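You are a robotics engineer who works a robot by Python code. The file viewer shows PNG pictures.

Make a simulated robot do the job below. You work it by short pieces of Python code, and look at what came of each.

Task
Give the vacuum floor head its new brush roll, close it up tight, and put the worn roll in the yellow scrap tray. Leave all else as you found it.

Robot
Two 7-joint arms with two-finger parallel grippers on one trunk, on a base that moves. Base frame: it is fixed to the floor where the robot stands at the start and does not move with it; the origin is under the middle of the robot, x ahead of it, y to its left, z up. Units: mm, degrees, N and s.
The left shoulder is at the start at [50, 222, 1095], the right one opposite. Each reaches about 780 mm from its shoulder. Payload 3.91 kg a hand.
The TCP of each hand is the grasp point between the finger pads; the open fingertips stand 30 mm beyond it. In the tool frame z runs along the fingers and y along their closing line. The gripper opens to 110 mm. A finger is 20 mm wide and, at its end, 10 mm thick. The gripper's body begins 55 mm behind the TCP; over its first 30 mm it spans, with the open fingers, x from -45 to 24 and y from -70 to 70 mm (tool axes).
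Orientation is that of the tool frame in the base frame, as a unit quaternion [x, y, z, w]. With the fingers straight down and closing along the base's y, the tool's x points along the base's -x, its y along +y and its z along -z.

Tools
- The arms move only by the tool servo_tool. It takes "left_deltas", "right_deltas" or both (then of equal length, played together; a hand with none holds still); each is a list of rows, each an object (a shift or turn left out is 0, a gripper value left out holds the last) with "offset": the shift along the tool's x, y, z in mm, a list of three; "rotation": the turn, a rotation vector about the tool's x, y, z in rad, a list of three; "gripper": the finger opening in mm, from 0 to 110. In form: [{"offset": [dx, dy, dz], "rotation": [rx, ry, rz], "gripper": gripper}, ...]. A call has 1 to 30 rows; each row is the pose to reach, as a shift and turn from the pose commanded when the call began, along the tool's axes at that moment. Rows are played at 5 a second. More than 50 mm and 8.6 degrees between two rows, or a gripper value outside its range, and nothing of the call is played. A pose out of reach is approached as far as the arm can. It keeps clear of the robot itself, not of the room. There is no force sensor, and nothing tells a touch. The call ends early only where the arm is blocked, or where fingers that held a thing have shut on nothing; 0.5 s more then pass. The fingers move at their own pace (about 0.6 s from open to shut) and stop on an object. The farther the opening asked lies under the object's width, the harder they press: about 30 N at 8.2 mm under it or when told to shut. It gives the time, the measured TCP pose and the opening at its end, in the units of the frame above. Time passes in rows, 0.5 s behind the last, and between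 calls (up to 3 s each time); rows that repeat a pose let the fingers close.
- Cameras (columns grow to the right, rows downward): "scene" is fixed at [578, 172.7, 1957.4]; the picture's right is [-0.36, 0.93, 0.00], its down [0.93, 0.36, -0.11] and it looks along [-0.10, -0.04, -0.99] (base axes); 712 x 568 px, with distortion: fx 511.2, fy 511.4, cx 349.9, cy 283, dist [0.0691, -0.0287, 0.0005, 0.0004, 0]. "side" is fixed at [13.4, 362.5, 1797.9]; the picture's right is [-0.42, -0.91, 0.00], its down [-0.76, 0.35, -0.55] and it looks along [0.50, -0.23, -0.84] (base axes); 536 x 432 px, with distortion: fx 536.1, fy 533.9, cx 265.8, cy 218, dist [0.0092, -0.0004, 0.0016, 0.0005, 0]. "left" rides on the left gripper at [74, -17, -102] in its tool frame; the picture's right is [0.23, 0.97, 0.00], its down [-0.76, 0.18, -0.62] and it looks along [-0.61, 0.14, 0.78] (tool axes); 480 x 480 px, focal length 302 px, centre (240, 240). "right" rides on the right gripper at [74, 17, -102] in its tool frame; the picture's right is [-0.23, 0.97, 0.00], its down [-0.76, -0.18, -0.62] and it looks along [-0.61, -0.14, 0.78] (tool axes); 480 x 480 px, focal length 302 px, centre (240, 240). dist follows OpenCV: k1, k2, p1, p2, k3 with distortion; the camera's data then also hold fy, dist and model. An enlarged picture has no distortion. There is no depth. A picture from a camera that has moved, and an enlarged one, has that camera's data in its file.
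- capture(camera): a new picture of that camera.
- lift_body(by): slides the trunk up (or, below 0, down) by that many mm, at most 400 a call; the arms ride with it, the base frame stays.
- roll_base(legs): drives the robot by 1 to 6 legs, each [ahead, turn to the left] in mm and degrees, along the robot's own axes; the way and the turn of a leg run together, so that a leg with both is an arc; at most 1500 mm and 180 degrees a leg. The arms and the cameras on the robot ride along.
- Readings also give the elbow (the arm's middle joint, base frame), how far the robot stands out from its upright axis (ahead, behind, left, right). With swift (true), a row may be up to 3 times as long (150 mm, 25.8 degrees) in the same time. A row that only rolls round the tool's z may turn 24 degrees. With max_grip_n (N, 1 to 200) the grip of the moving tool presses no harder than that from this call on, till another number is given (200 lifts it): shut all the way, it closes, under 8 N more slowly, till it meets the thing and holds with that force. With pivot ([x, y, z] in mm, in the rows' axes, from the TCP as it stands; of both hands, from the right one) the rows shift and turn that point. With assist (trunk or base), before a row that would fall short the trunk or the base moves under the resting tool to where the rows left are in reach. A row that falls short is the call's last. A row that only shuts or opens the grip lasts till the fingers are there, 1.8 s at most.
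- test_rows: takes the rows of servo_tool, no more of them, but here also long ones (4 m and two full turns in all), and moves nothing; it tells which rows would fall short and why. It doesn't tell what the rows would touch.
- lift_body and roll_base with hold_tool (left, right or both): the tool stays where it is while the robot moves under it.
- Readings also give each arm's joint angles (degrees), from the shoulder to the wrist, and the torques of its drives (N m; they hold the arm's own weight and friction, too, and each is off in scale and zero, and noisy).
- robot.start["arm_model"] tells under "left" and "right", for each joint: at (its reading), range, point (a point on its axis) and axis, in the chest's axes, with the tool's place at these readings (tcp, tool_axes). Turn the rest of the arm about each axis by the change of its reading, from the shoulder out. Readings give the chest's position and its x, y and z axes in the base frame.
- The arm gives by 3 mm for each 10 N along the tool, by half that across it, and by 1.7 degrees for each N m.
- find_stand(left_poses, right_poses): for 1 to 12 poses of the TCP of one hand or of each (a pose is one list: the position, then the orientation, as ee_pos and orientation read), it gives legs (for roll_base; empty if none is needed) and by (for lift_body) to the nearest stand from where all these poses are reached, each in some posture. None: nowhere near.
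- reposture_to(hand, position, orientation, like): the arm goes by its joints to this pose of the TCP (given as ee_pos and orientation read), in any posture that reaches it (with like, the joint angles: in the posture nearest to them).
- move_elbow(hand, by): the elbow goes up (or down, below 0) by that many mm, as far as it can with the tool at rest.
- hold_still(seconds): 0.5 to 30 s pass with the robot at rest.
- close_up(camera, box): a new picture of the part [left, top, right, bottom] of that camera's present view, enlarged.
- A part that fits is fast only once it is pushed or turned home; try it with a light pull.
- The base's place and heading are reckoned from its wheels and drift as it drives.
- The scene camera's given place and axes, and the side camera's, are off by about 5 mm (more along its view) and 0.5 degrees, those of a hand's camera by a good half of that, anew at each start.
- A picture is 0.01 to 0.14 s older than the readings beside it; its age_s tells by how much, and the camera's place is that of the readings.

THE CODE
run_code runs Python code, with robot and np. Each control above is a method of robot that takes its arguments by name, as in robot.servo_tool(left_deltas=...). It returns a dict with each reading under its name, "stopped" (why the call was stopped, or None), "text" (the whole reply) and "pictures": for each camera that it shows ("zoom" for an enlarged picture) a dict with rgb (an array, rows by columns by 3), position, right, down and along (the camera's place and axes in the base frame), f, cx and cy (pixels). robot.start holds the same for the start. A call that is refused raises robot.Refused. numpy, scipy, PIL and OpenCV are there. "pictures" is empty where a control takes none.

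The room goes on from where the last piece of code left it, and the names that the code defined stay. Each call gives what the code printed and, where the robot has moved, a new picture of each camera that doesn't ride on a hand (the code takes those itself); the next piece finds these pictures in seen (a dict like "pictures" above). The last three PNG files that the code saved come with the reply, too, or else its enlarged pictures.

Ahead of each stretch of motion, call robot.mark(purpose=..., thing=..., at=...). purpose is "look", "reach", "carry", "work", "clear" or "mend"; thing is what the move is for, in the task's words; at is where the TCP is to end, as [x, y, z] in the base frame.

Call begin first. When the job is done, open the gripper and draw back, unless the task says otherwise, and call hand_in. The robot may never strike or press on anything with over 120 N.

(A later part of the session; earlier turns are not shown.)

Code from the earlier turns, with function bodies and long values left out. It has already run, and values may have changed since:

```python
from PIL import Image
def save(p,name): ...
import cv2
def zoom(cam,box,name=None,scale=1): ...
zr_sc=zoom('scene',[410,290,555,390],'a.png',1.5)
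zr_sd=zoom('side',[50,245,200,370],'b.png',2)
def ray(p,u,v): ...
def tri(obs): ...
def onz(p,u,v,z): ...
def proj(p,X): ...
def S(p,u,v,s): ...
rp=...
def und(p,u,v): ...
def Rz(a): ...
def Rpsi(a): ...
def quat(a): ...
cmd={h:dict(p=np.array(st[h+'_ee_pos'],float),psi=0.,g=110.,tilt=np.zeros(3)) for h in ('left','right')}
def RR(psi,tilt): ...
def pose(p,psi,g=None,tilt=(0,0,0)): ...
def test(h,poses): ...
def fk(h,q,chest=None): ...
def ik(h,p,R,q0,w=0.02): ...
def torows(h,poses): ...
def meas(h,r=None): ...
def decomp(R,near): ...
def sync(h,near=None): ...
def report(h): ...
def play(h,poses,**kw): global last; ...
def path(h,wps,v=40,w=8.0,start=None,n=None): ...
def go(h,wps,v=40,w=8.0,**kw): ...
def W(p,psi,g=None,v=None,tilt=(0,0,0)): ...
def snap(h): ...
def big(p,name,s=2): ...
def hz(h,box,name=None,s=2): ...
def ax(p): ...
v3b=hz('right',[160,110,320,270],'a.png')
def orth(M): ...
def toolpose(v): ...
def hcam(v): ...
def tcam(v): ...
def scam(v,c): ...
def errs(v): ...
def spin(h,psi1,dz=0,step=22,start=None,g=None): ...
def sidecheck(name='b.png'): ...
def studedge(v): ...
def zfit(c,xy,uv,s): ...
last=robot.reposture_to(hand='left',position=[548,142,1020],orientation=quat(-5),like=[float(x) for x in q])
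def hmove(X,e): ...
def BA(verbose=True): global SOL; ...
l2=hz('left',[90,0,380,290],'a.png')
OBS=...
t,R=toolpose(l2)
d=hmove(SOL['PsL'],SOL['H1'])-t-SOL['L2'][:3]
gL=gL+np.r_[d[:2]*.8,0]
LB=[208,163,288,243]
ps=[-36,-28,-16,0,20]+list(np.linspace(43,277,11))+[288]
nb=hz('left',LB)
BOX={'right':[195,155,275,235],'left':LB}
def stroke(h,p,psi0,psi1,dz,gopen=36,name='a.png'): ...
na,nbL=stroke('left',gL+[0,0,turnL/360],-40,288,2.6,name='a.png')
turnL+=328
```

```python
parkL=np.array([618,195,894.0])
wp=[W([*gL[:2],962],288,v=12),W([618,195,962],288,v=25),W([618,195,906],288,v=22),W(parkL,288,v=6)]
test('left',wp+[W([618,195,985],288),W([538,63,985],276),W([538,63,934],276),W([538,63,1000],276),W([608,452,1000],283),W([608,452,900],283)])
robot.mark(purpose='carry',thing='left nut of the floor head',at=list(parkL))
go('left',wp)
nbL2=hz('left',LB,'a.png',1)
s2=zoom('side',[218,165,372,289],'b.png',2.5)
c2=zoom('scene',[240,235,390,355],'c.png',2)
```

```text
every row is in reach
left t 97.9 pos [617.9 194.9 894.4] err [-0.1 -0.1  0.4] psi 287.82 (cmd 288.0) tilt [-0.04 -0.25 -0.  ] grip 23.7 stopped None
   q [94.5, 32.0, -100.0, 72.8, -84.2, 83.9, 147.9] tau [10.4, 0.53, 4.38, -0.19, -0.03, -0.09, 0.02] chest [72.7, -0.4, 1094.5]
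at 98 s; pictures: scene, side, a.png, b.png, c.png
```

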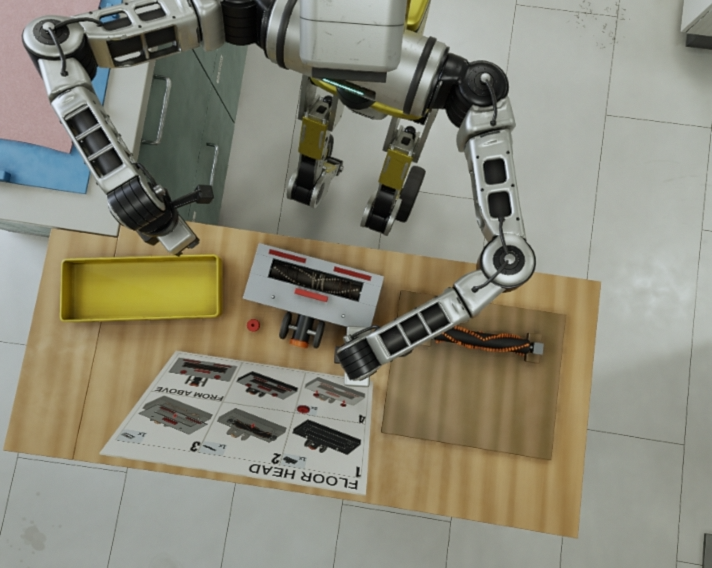

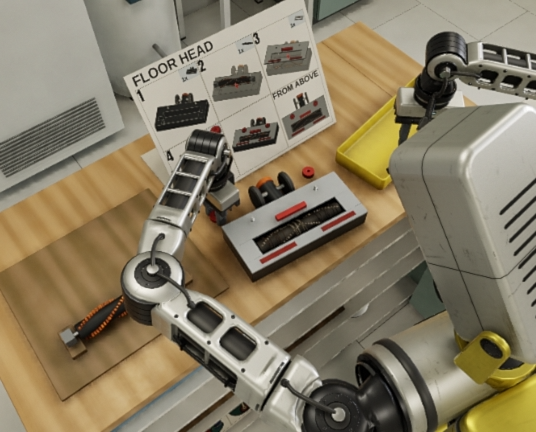

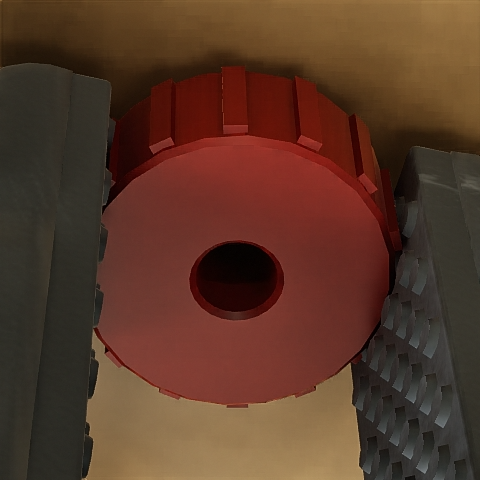

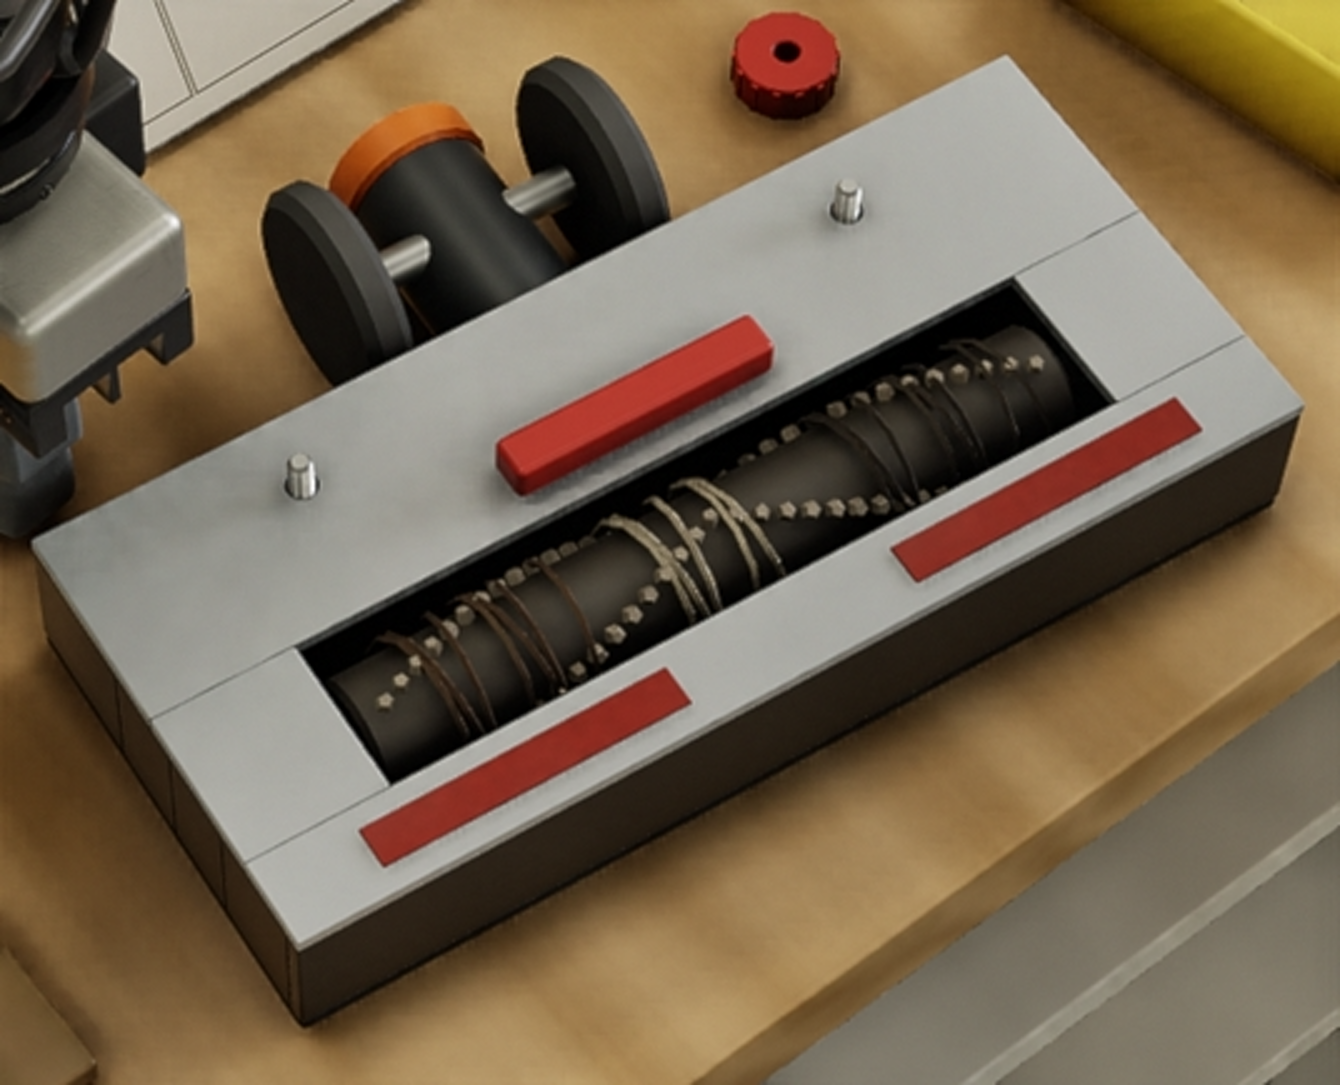

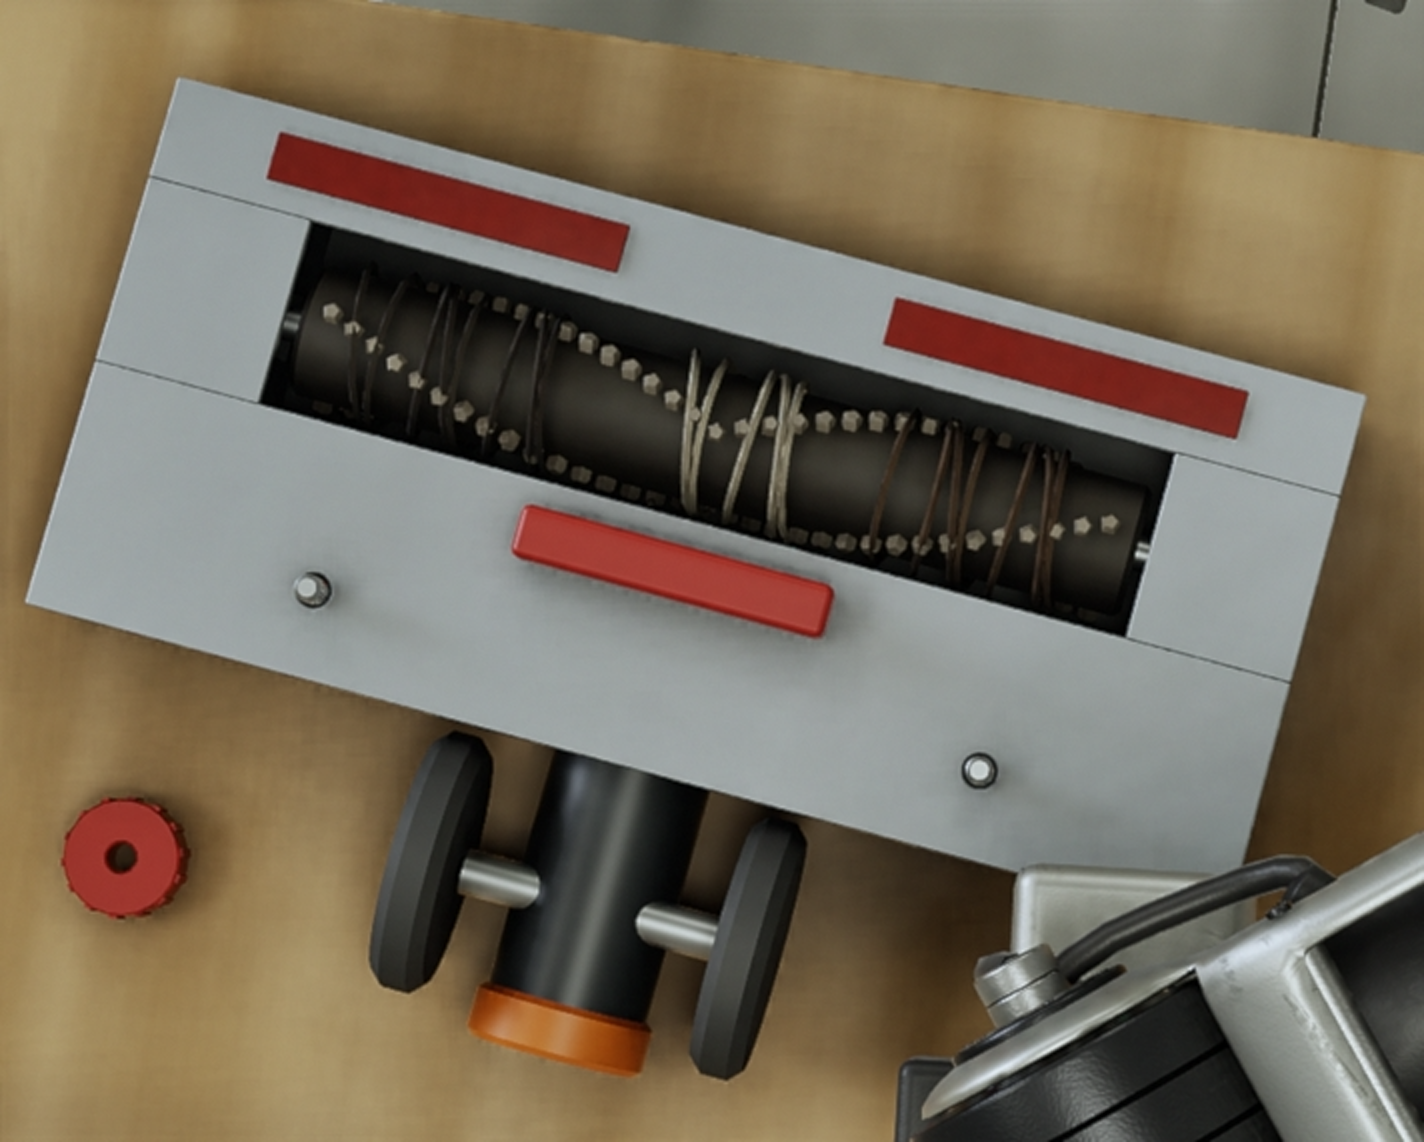

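```python
cc=scam(c2,'scene')
hc=onz(*S(cc,673.5,570.5,2),914);a=onz(*S(cc,179,77,2),902);b=onz(*S(cc,1366,396,2),902)
th=np.degrees(np.arctan2(b[1]-a[1],b[0]-a[0]))-90
print(hc,th,onz(*S(cc,308,587,2),912.2),onz(*S(cc,980,770,2),912.2))
print('nut R',tri([S(cc,121,856,2),S(scam(s2,'side'),786,50,2.5)]))
gH=np.array([hc[0],hc[1],934.3]);psH=270+th
robot.mark(purpose='reach',thing='sole plate of the floor head',at=list(gH))
play('left',[pose(parkL,288,38)]+path('left',[W([618,195,975],288,38,v=28),W([*gH[:2],975],psH,30,v=35),W(gH,psH,30,v=15)]))
l3=hz('left',[90,0,400,310],'a.png')
for x in (-30,0,30): print((proj(tcam(l3),[x,0,20.3])+.5)*2-.5)
```

```text
[539.19  63.03 914.  ] 5.928158404857896 [570.74  -9.27 912.2 ] [555.36 139.92 912.2 ]
nut R (array([640.82, -32.63, 871.21]), [0.025053235909628328, 0.025053235909691895])
left t 100.9 pos [540.9  61.5 934.7] err [ 1.71 -1.53  0.4 ] psi 276.00 (cmd 275.9) tilt [-0.09  0.24  0.  ] grip 30.2 stopped None
   q [98.6, 21.9, -96.3, 88.1, -81.7, 87.3, 161.5] tau [9.63, 0.87, 4.57, -0.63, 0.05, 0.06, 0.03] chest [72.6, -0.4, 1094.5]
[446.72 787.47]
[487.82 647.7 ]
[540.5  468.55]
at 101 s; pictures: scene, side, a.png
```

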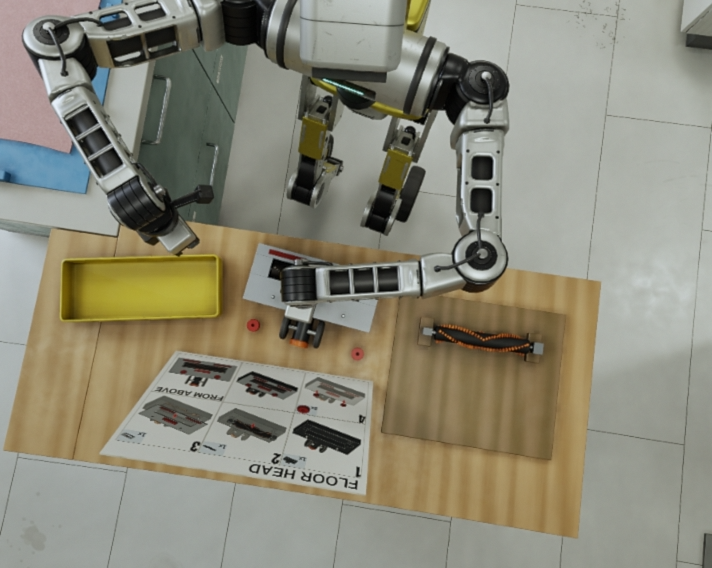

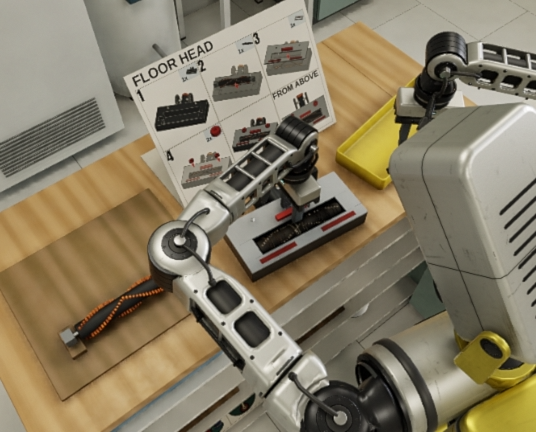

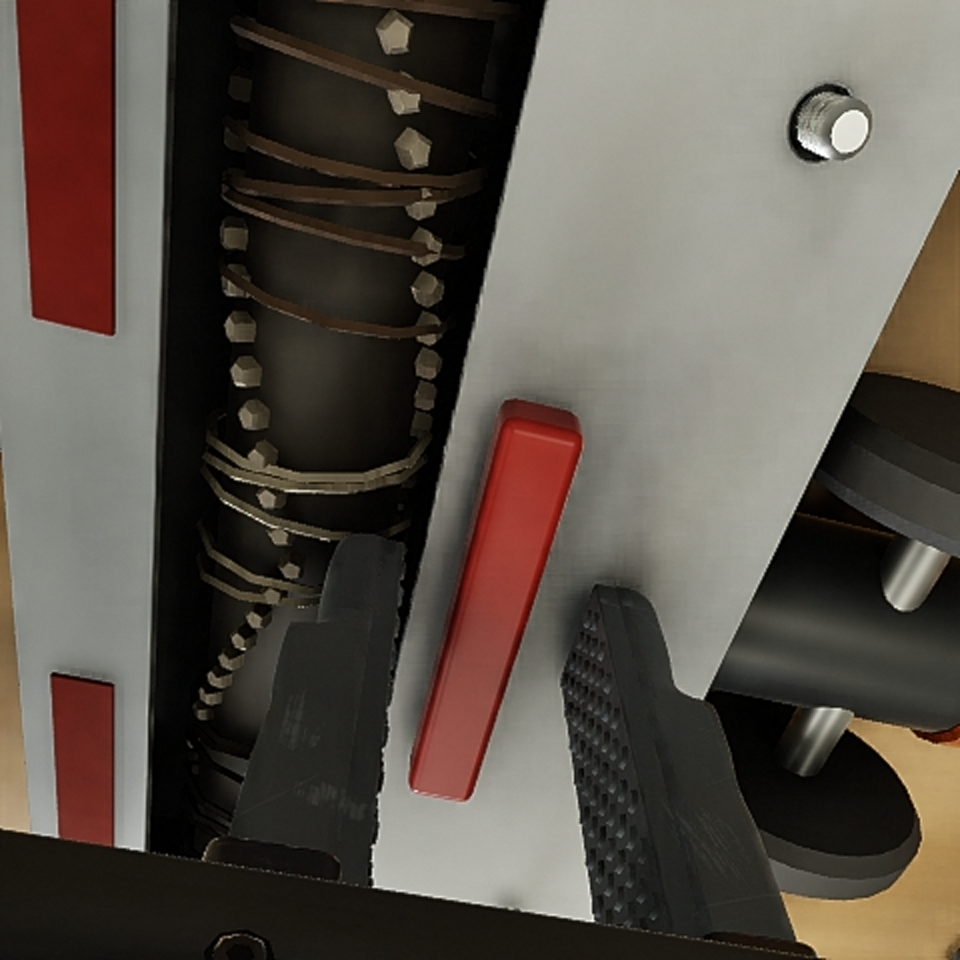

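```python
m1=zoom('scene',[545,295,585,327]);m2=zoom('side',[44,378,89,414])
Image.fromarray(m1['rgb']).save('a.png');Image.fromarray(m2['rgb']).save('b.png')
cr=scam(zr_sc,'scene')
print([onz(*S(cr,*a,1.5),880) for a in ((52,462),(153,477),(852,584),(950,597))])
for k in rp: print(k,SOL['P'+k])
print(m1['f'],m2['f'])
m3=hz('left',[0,0,480,480],'c.png')
```

```text
[array([554.45, 303.76, 880.  ]), array([548.19, 331.59, 880.  ]), array([505.79, 523.8 , 880.  ]), array([499.35, 550.48, 880.  ])]
wide_far_out [482.2  542.35 903.62]
wide_near_out [460.67 537.37 904.65]
wide_near_in [464.79 519.66 904.39]
wide_far_in [486.4  524.69 903.82]
nar_near_in [513.24 319.29 903.79]
nar_far_in [527.09 322.36 903.87]
nar_near_out [517.71 301.78 903.37]
nar_far_out [531.37 304.95 903.56]
tip [498.17 421.21 911.45]
8247.4 6393.1
at 101 s; pictures: a.png, b.png, c.png
```

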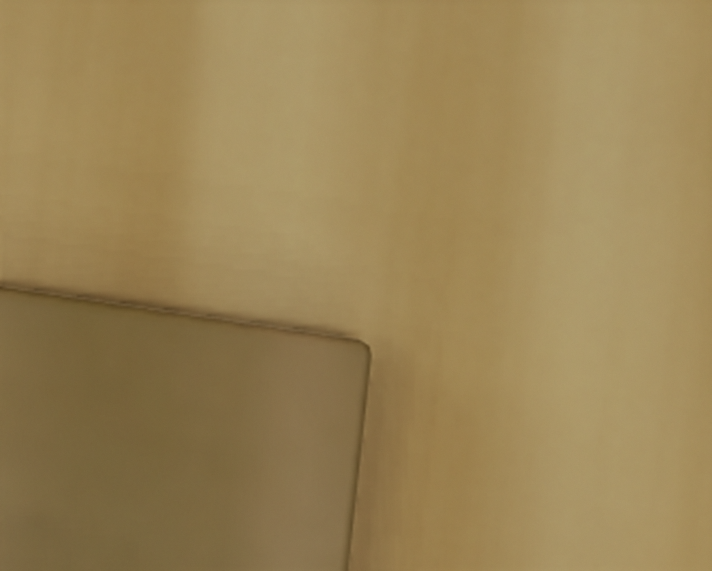

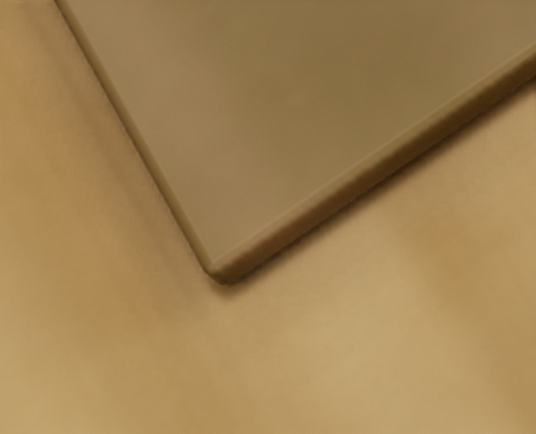

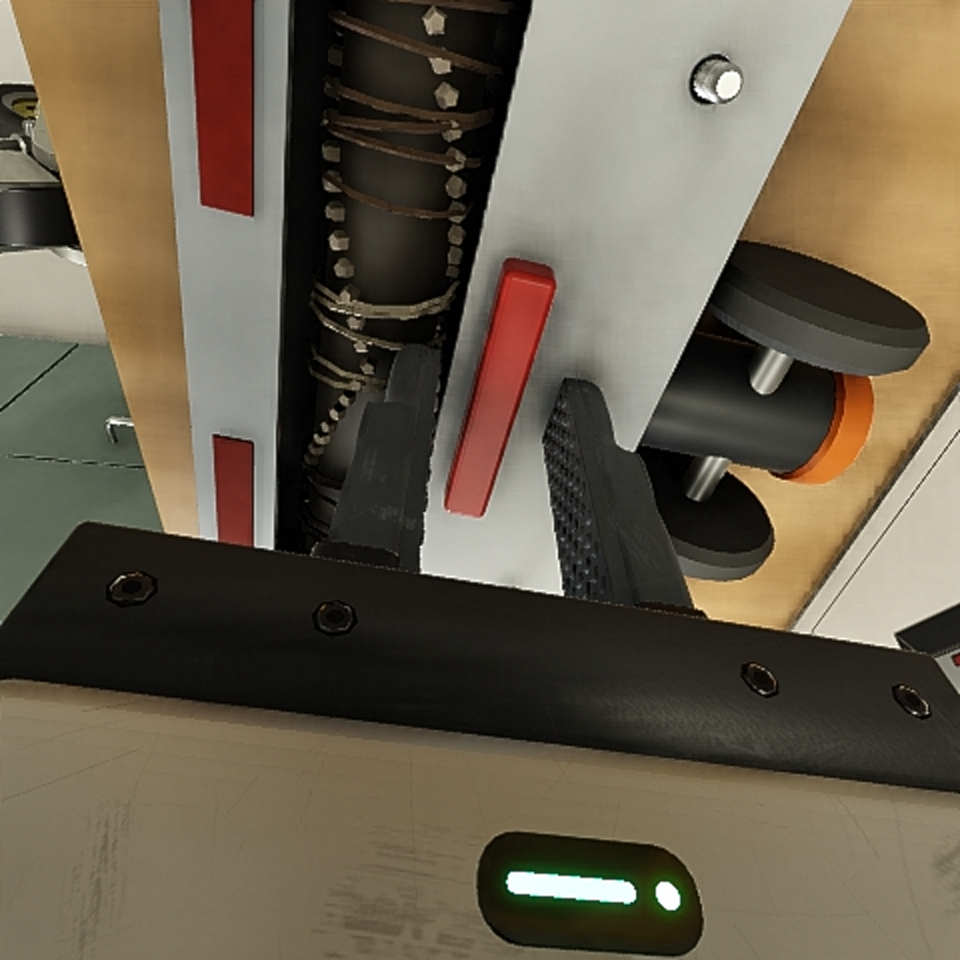

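```python
X,e=tri([(scam(m1,'scene'),368,343),(scam(m2,'side'),212,266)]);print(X,e,zfit(scam(m2,'side'),X[:2]+[-1,1],(218,288),1))
gH=gH+[-.3,0,0]
robot.mark(purpose='carry',thing='sole plate of the floor head',at=[622,448,902])
play('left',[pose(gH,psH,24),pose(gH,psH,0)])
l4=hz('left',[90,0,400,310]);l4s=hz('left',[320,0,400,80])
play('left',[pose(gH+[0,0,z],psH) for z in (2,6,12,20,30)])
l5=hz('left',[90,0,400,310]);l5s=hz('left',[320,0,400,80])
Image.fromarray(np.vstack([np.hstack([l4['rgb'],l5['rgb']]),np.hstack([l4s['rgb'],l5s['rgb']])])).save('a.png')
zoom('side',[218,165,372,289],'b.png',2);
```

```text
[382.67 573.33 868.24] [0.2575679338090433, 0.2575679338089678] (np.float64(862.000000000005), np.float64(1.016219666695569))
left t 101.9 pos [541.3  61.8 934.6] err [ 2.41 -1.23  0.3 ] psi 276.00 (cmd 275.9) tilt [-0.09  0.24  0.  ] grip 11.1 stopped None
   q [98.6, 21.9, -96.3, 88.0, -81.7, 87.4, 161.4] tau [9.77, 0.77, 4.66, -0.84, -0.03, -0.02, 0.02] chest [72.6, -0.4, 1094.5]
left t 103.4 pos [541.   62.1 963.9] err [ 2.11 -0.93 -0.4 ] psi 276.00 (cmd 275.9) tilt [-0.09  0.24  0.  ] grip 11.1 stopped None
   q [101.3, 21.7, -94.5, 87.1, -79.4, 90.4, 160.9] tau [9.7, -0.06, 4.97, -1.38, 0.11, 0.12, -0.03] chest [72.8, -0.4, 1094.5]
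at 103 s; pictures: scene, side, a.png, b.png
```

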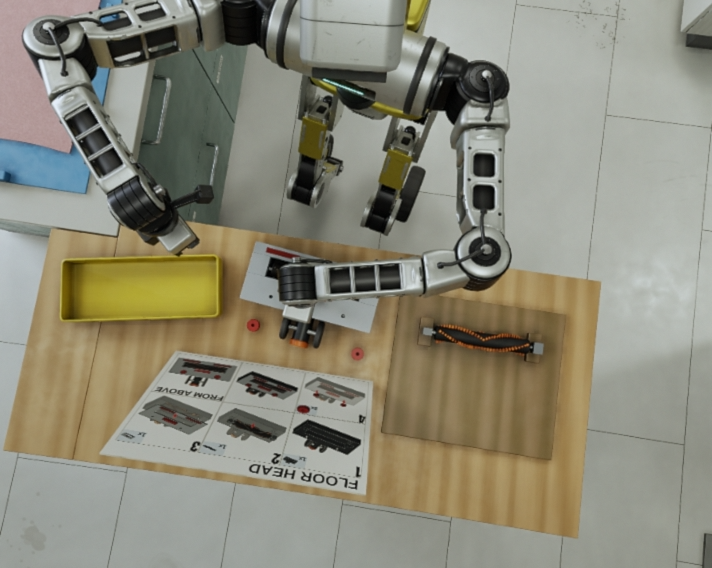

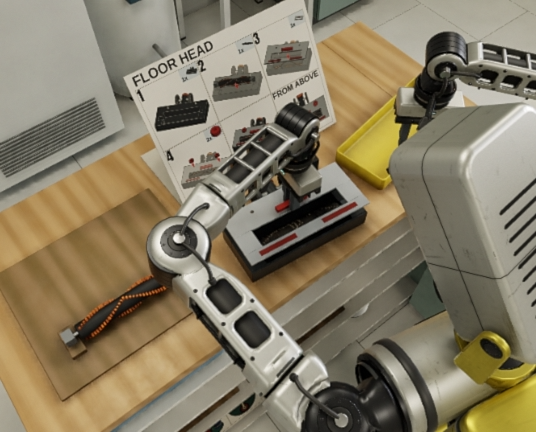

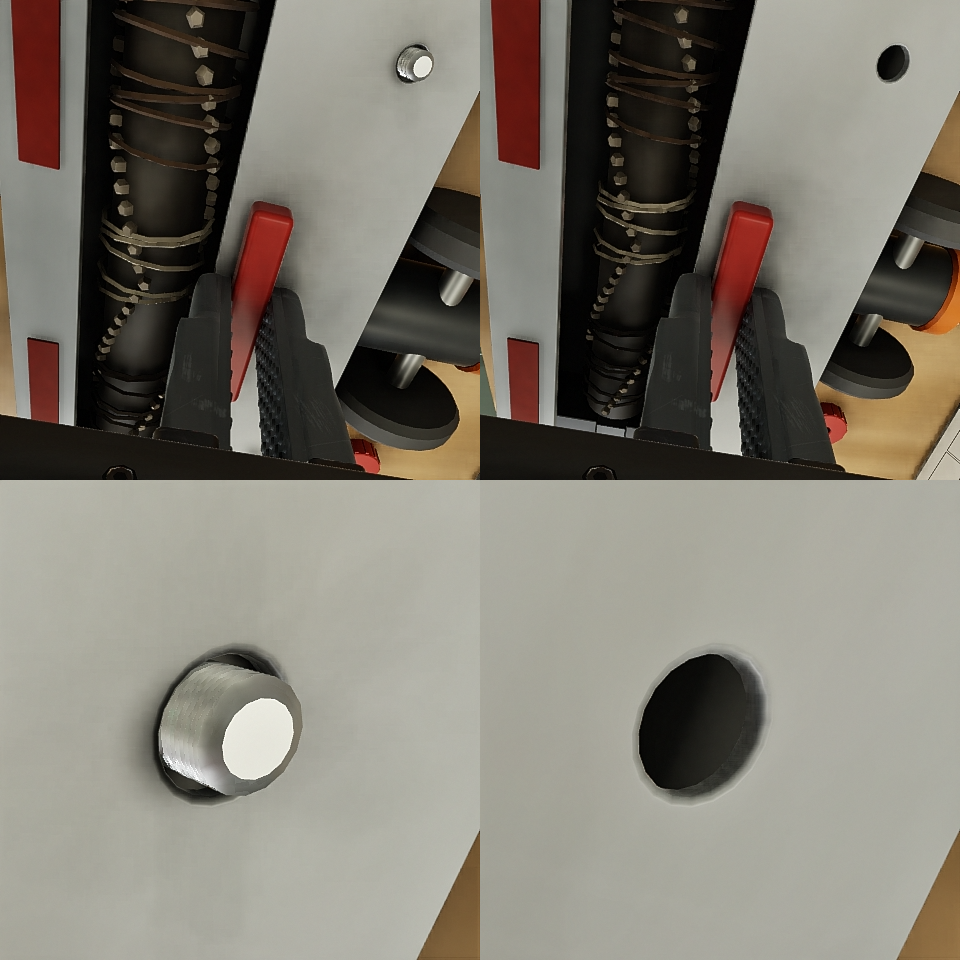

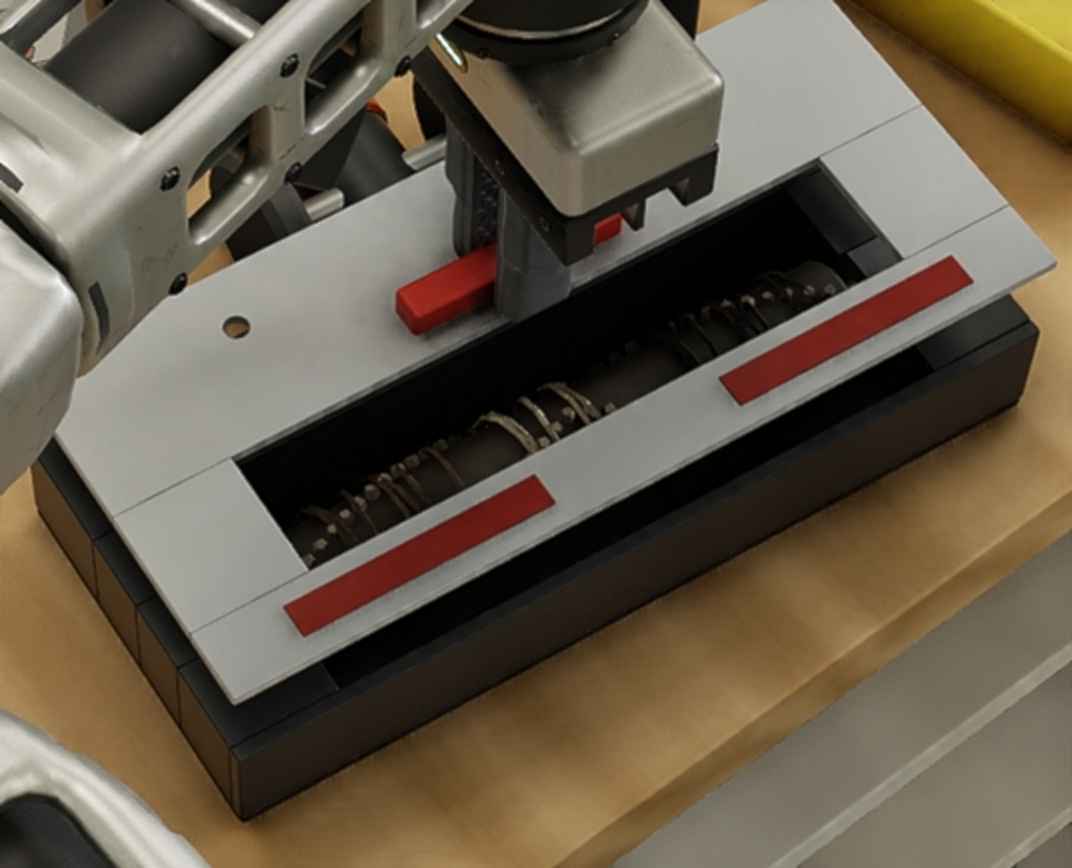

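```python
parkP=np.array([622,448,901.8]);psP=282.6
go('left',[W([541,75,985],psH,v=25),W([585,380,985],281),W([622,448,965],psP,v=30),W([622,448,914],psP,v=20),W(parkP,psP,v=6)])
l6=hz('left',[90,0,400,310],'a.png',1)
def bright(p,name,s,g=.55):
    im=(255*(p['rgb']/255.)**g).astype(np.uint8);Image.fromarray(cv2.resize(im,None,fx=s,fy=s,interpolation=cv2.INTER_CUBIC)).save(name)
s3=zoom('side',[218,165,372,289]);bright(s3,'b.png',2.5)
c3=zoom('scene',[240,235,390,355]);bright(c3,'c.png',2)
```

```text
left t 107.3 pos [621.2 449.1 902.2] err [-0.8  1.1  0.4] psi 282.50 (cmd 282.6) tilt [-0.07 -0.09 -0.  ] grip 11.1 stopped None
   q [93.9, 48.5, -99.4, 49.8, -83.8, 86.8, 103.3] tau [9.56, -0.38, 3.73, -0.8, 0.09, 0.02, 0.0] chest [72.6, -0.3, 1094.6]
at 107 s; pictures: scene, side, a.png, b.png, c.png
```

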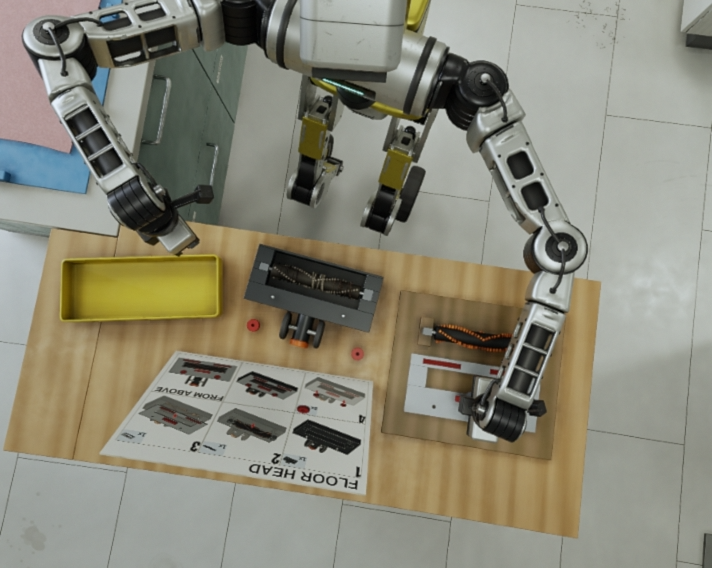

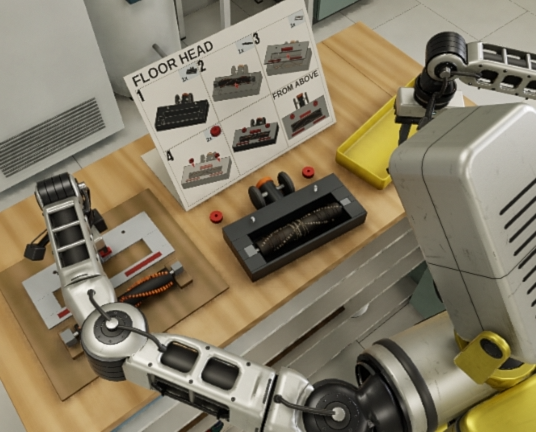

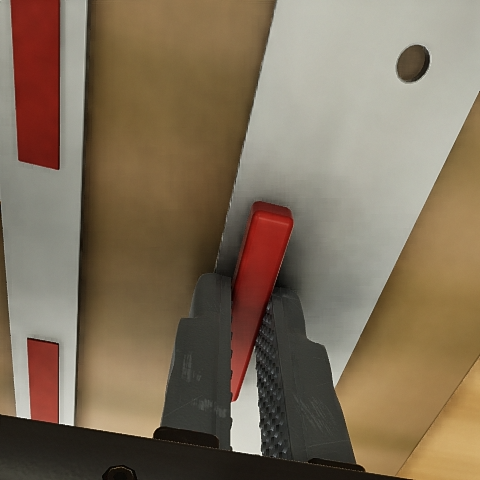

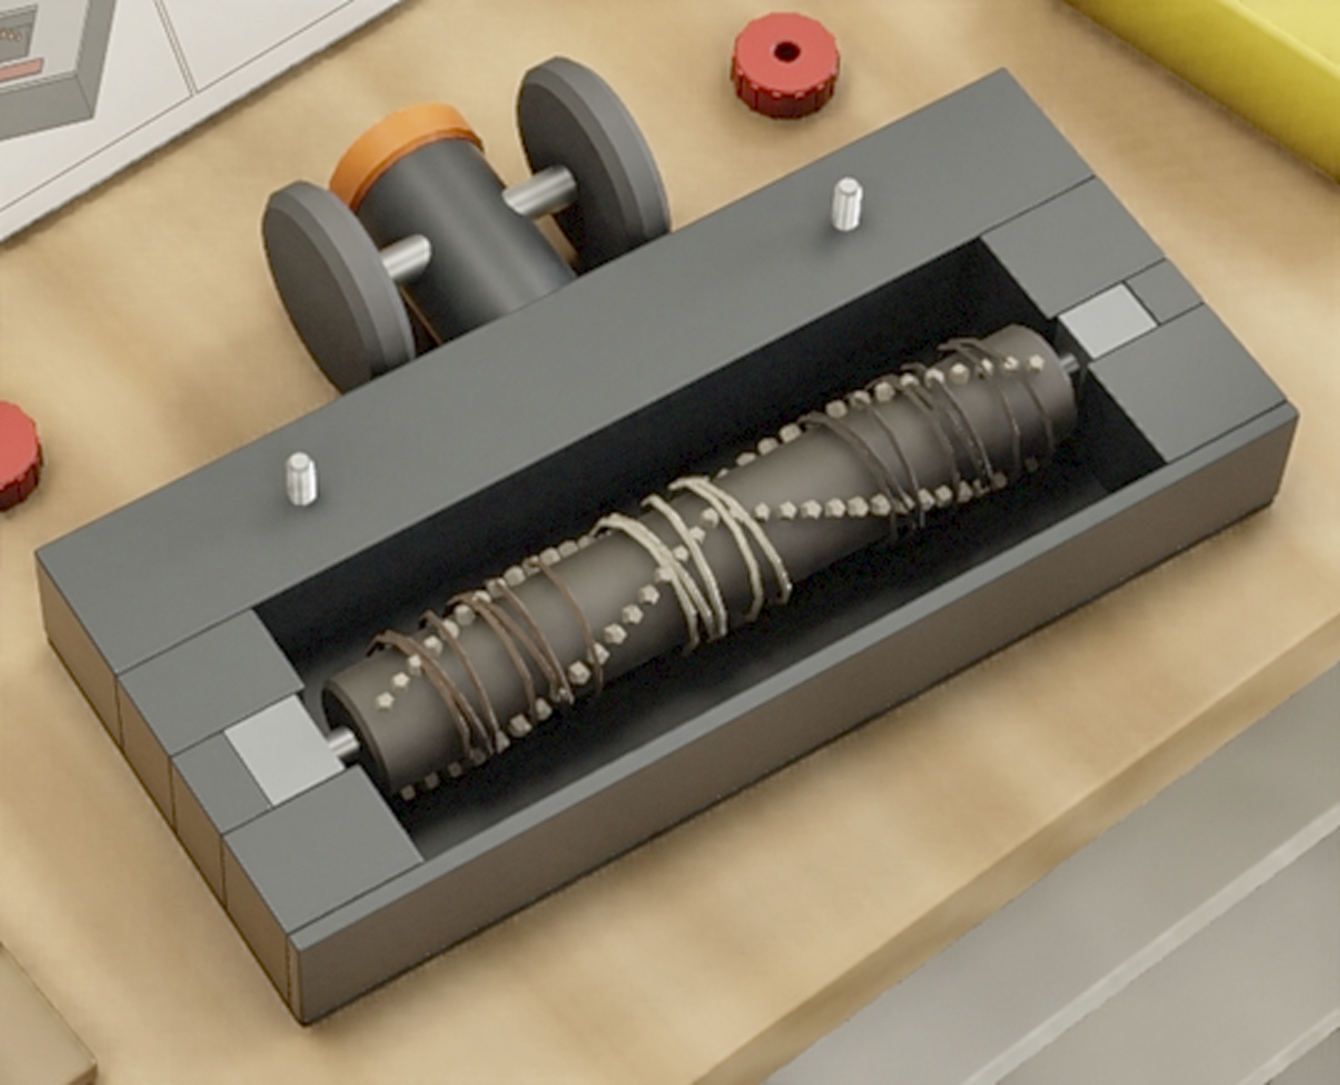

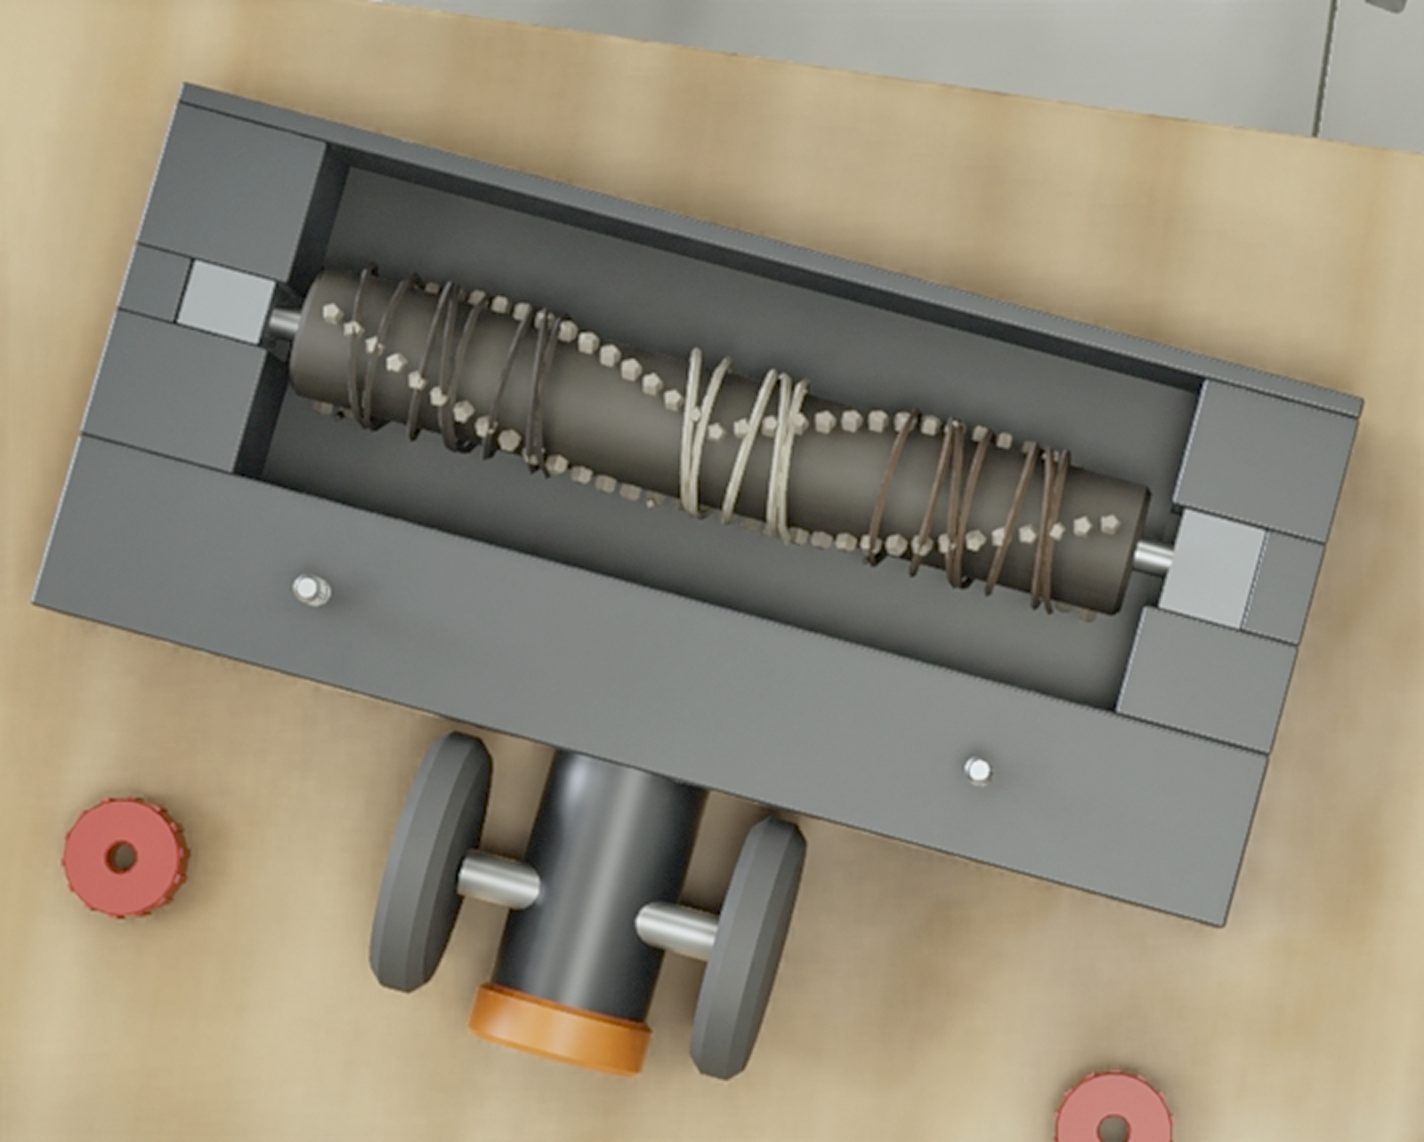

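```python
cc=scam(c3,'scene');cs=scam(s3,'side')
HP={}
for k,a,b in (('bNR',(184,82),(1299,412)),('bNL',(1364,400),(297,952)),('bFL',(1223,927),(34,552)),('bFR',(32,603),(1004,67)),
 ('cNR',(327,143),(1168,463)),('cNL',(1204,378),(425,860)),('cFL',(1117,711),(252,607)),('cFR',(234,472),(980,236)),
 ('wNo',(1268,531),(273,805)),('wFo',(1241,627),(224,731)),('wFi',(1159,606),(296,697)),('wNi',(1185,510),(345,769)),
 ('nNo',(194,260),(1156,324)),('nFo',(177,321),(1123,284)),('nFi',(258,342),(1061,316)),('nNi',(275,282),(1094,357)),
 ('axL',(1153,557),(342,745)),('tipW',(716,431),(711,515))):
    HP[k],e=tri([S(cc,*a,2),S(cs,*b,2.5)]);print(k,HP[k],np.round(e[0],2))
wc=np.mean([HP[k] for k in('wNo','wFo','wFi','wNi')],0);nc=np.mean([HP[k] for k in('nNo','nFo','nFi','nNi')],0)
print(wc,nc,(wc+nc)/2,np.linalg.norm(wc-nc),np.degrees(np.arctan2(*(wc-nc)[[1,0]])))
w2=np.mean([SOL['P'+k] for k in rp if k.startswith('wide')],0);n2_=np.mean([SOL['P'+k] for k in rp if k.startswith('nar')],0)
print(w2,n2_,(w2+n2_)/2,np.linalg.norm(w2-n2_),np.degrees(np.arctan2(*(w2-n2_)[[1,0]])))
crs=scam(zr_sd,'side')
print('new axles',tri([S(cr,178,372,1.5),S(crs,858,189,2)]),tri([S(cr,891,480,1.5),S(crs,197,617,2)]))
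print('block bottom',zfit(crs,SOL['Pwide_near_out'][:2],(149,712),2),zfit(crs,SOL['Pnar_near_in'][:2],(888,217),2))
tc_=tcam(v3b)
for uv in ((703,321),(840,335),(887,465),(958,465)):
    o,d=ray(*S(tc_,*uv,2));print(o+d*(10-o[0])/d[0])
```

```text
bNR [476.96 -78.72 899.08] 0.03
bNL [449.22 188.93 897.41] 0.14
bFL [567.69 201.02 897.31] 0.07
bFR [595.42 -66.67 898.13] 0.15
cNR [478.13 -44.46 898.18] 0.07
cNL [457.4  154.5  898.18] 0.15
cFL [532.28 162.62 898.87] 0.13
cFR [552.93 -36.27 898.74] 0.22
wNo [483.76 179.28 898.88] 0.12
wFo [505.5  181.33 898.79] 0.05
wFi [507.52 162.97 897.22] 0.1
wNi [485.89 160.81 897.59] 0.04
nNo [512.88 -61.69 898.65] 0.16
nFo [526.6  -60.46 898.07] 0.1
nFi [524.48 -42.17 898.71] 0.27
nNi [510.9  -43.5  898.77] 0.11
axL [497.01 157.27 887.91] 0.69
tipW [507.08  59.42 904.24] 0.1
[495.67 171.1  898.12] [518.72 -51.95 898.55] [507.19  59.57 898.33] 224.23953449030958 95.90000637186198
[473.51 531.02 904.12] [522.35 312.09 903.65] [497.93 421.55 903.88] 224.30371625502244 102.57602178173678
new axles (array([518.89, 325.02, 895.02]), [0.7912708353625102, 0.7912708353624986]) (array([475.84, 518.97, 893.83]), [0.944968393663713, 0.9449683936639728])
block bottom (np.float64(883.90000000001), np.float64(1.2038915504689187)) (np.float64(883.7000000000099), np.float64(0.13699753227128927))
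[10.   21.69 29.53]
[10.   31.21 22.34]
[10.   31.27  2.66]
[10.   35.5   0.91]
at 107 s; pictures: none, as the robot has not moved
```

```python
def play2(pl_,pr_,**kw):
    global last
    n=max(len(pl_),len(pr_));pl_=pl_+[pl_[-1]]*(n-len(pl_));pr_=pr_+[pr_[-1]]*(n-len(pr_))
    last=robot.servo_tool(left_deltas=torows('left',pl_),right_deltas=torows('right',pr_),**kw)
    for h,ps in (('left',pl_),('right',pr_)):
        e=ps[-1];cmd[h].update(p=e['p'].copy(),psi=e['psi'],tilt=e['tilt'].copy());report(h)
gW=np.array([508.2,59.8,909.5]);gN=np.array([497.7,421.9,915.0]);psN=282.58
robot.mark(purpose='reach',thing='worn brush roll',at=list(gW))
play2([pose(parkP,psP,30)]+path('left',[W([622,448,965],psP,30,v=22),W([*gN[:2],965],psN,54,v=25)]),
      path('right',[W([509,40,985],-80,46),W([*gW[:2],950],-84.1,46,v=20)]))
r1=hz('right',[100,0,390,290],'a.png');l7=hz('left',[90,0,400,310],'b.png')
def overlay(v,pts,name,s=2,g=.7,cam=None):
    im=cv2.resize((255*(v['rgb']/255.)**g).astype(np.uint8),None,fx=s,fy=s,interpolation=cv2.INTER_CUBIC);c=cam or tcam(v)
    for line in pts:
        q=np.array([(proj(c,X)+.5)*s-.5 for X in line]);cv2.polylines(im,[np.round(q*16).astype(np.int32)],False,(0,255,0),1,cv2.LINE_AA,4)
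    Image.fromarray(im).save(name)
zz=950-898.3
overlay(r1,[[(x,y,zz) for x in (-100,80)] for y in (-35.6,39.6)]+[[(x,0,950-904.2) for x in (-4,4)],[(0,y,950-904.2) for y in (-4,4)]],'a.png')
overlay(l7,[[(x,0,965-911.4) for x in (-4,4)],[(0,y,965-911.4) for y in (-4,4)],[(x,y,965-903.8) for x,y in ((-103,-7),(-121,-7),(-121,7),(-103,7),(-103,-7))]],'b.png')
```

```text
left t 109.8 pos [499.3 420.8 965.6] err [ 1.6 -1.1  0.6] psi 282.50 (cmd 282.6) tilt [-0.07 -0.09 -0.  ] grip 54.2 stopped None
   q [104.3, 73.4, -96.6, 93.8, -85.5, 96.7, 122.9] tau [6.46, -2.82, 4.75, -0.58, 0.1, 0.1, -0.03] chest [72.6, -0.4, 1095.5]
right t 109.8 pos [507.8  61.9 951.9] err [-0.4  2.1  1.9] psi -83.84 (cmd -84.1) tilt [-0.01  0.16  0.  ] grip 45.4 stopped None
   q [106.5, 1.1, -102.7, 78.0, -71.0, 82.0, -22.3] tau [13.68, 2.33, 5.74, -1.23, 0.0, -0.11, -0.02] chest [72.6, -0.4, 1095.5]
at 110 s; pictures: scene, side, a.png, b.png
```

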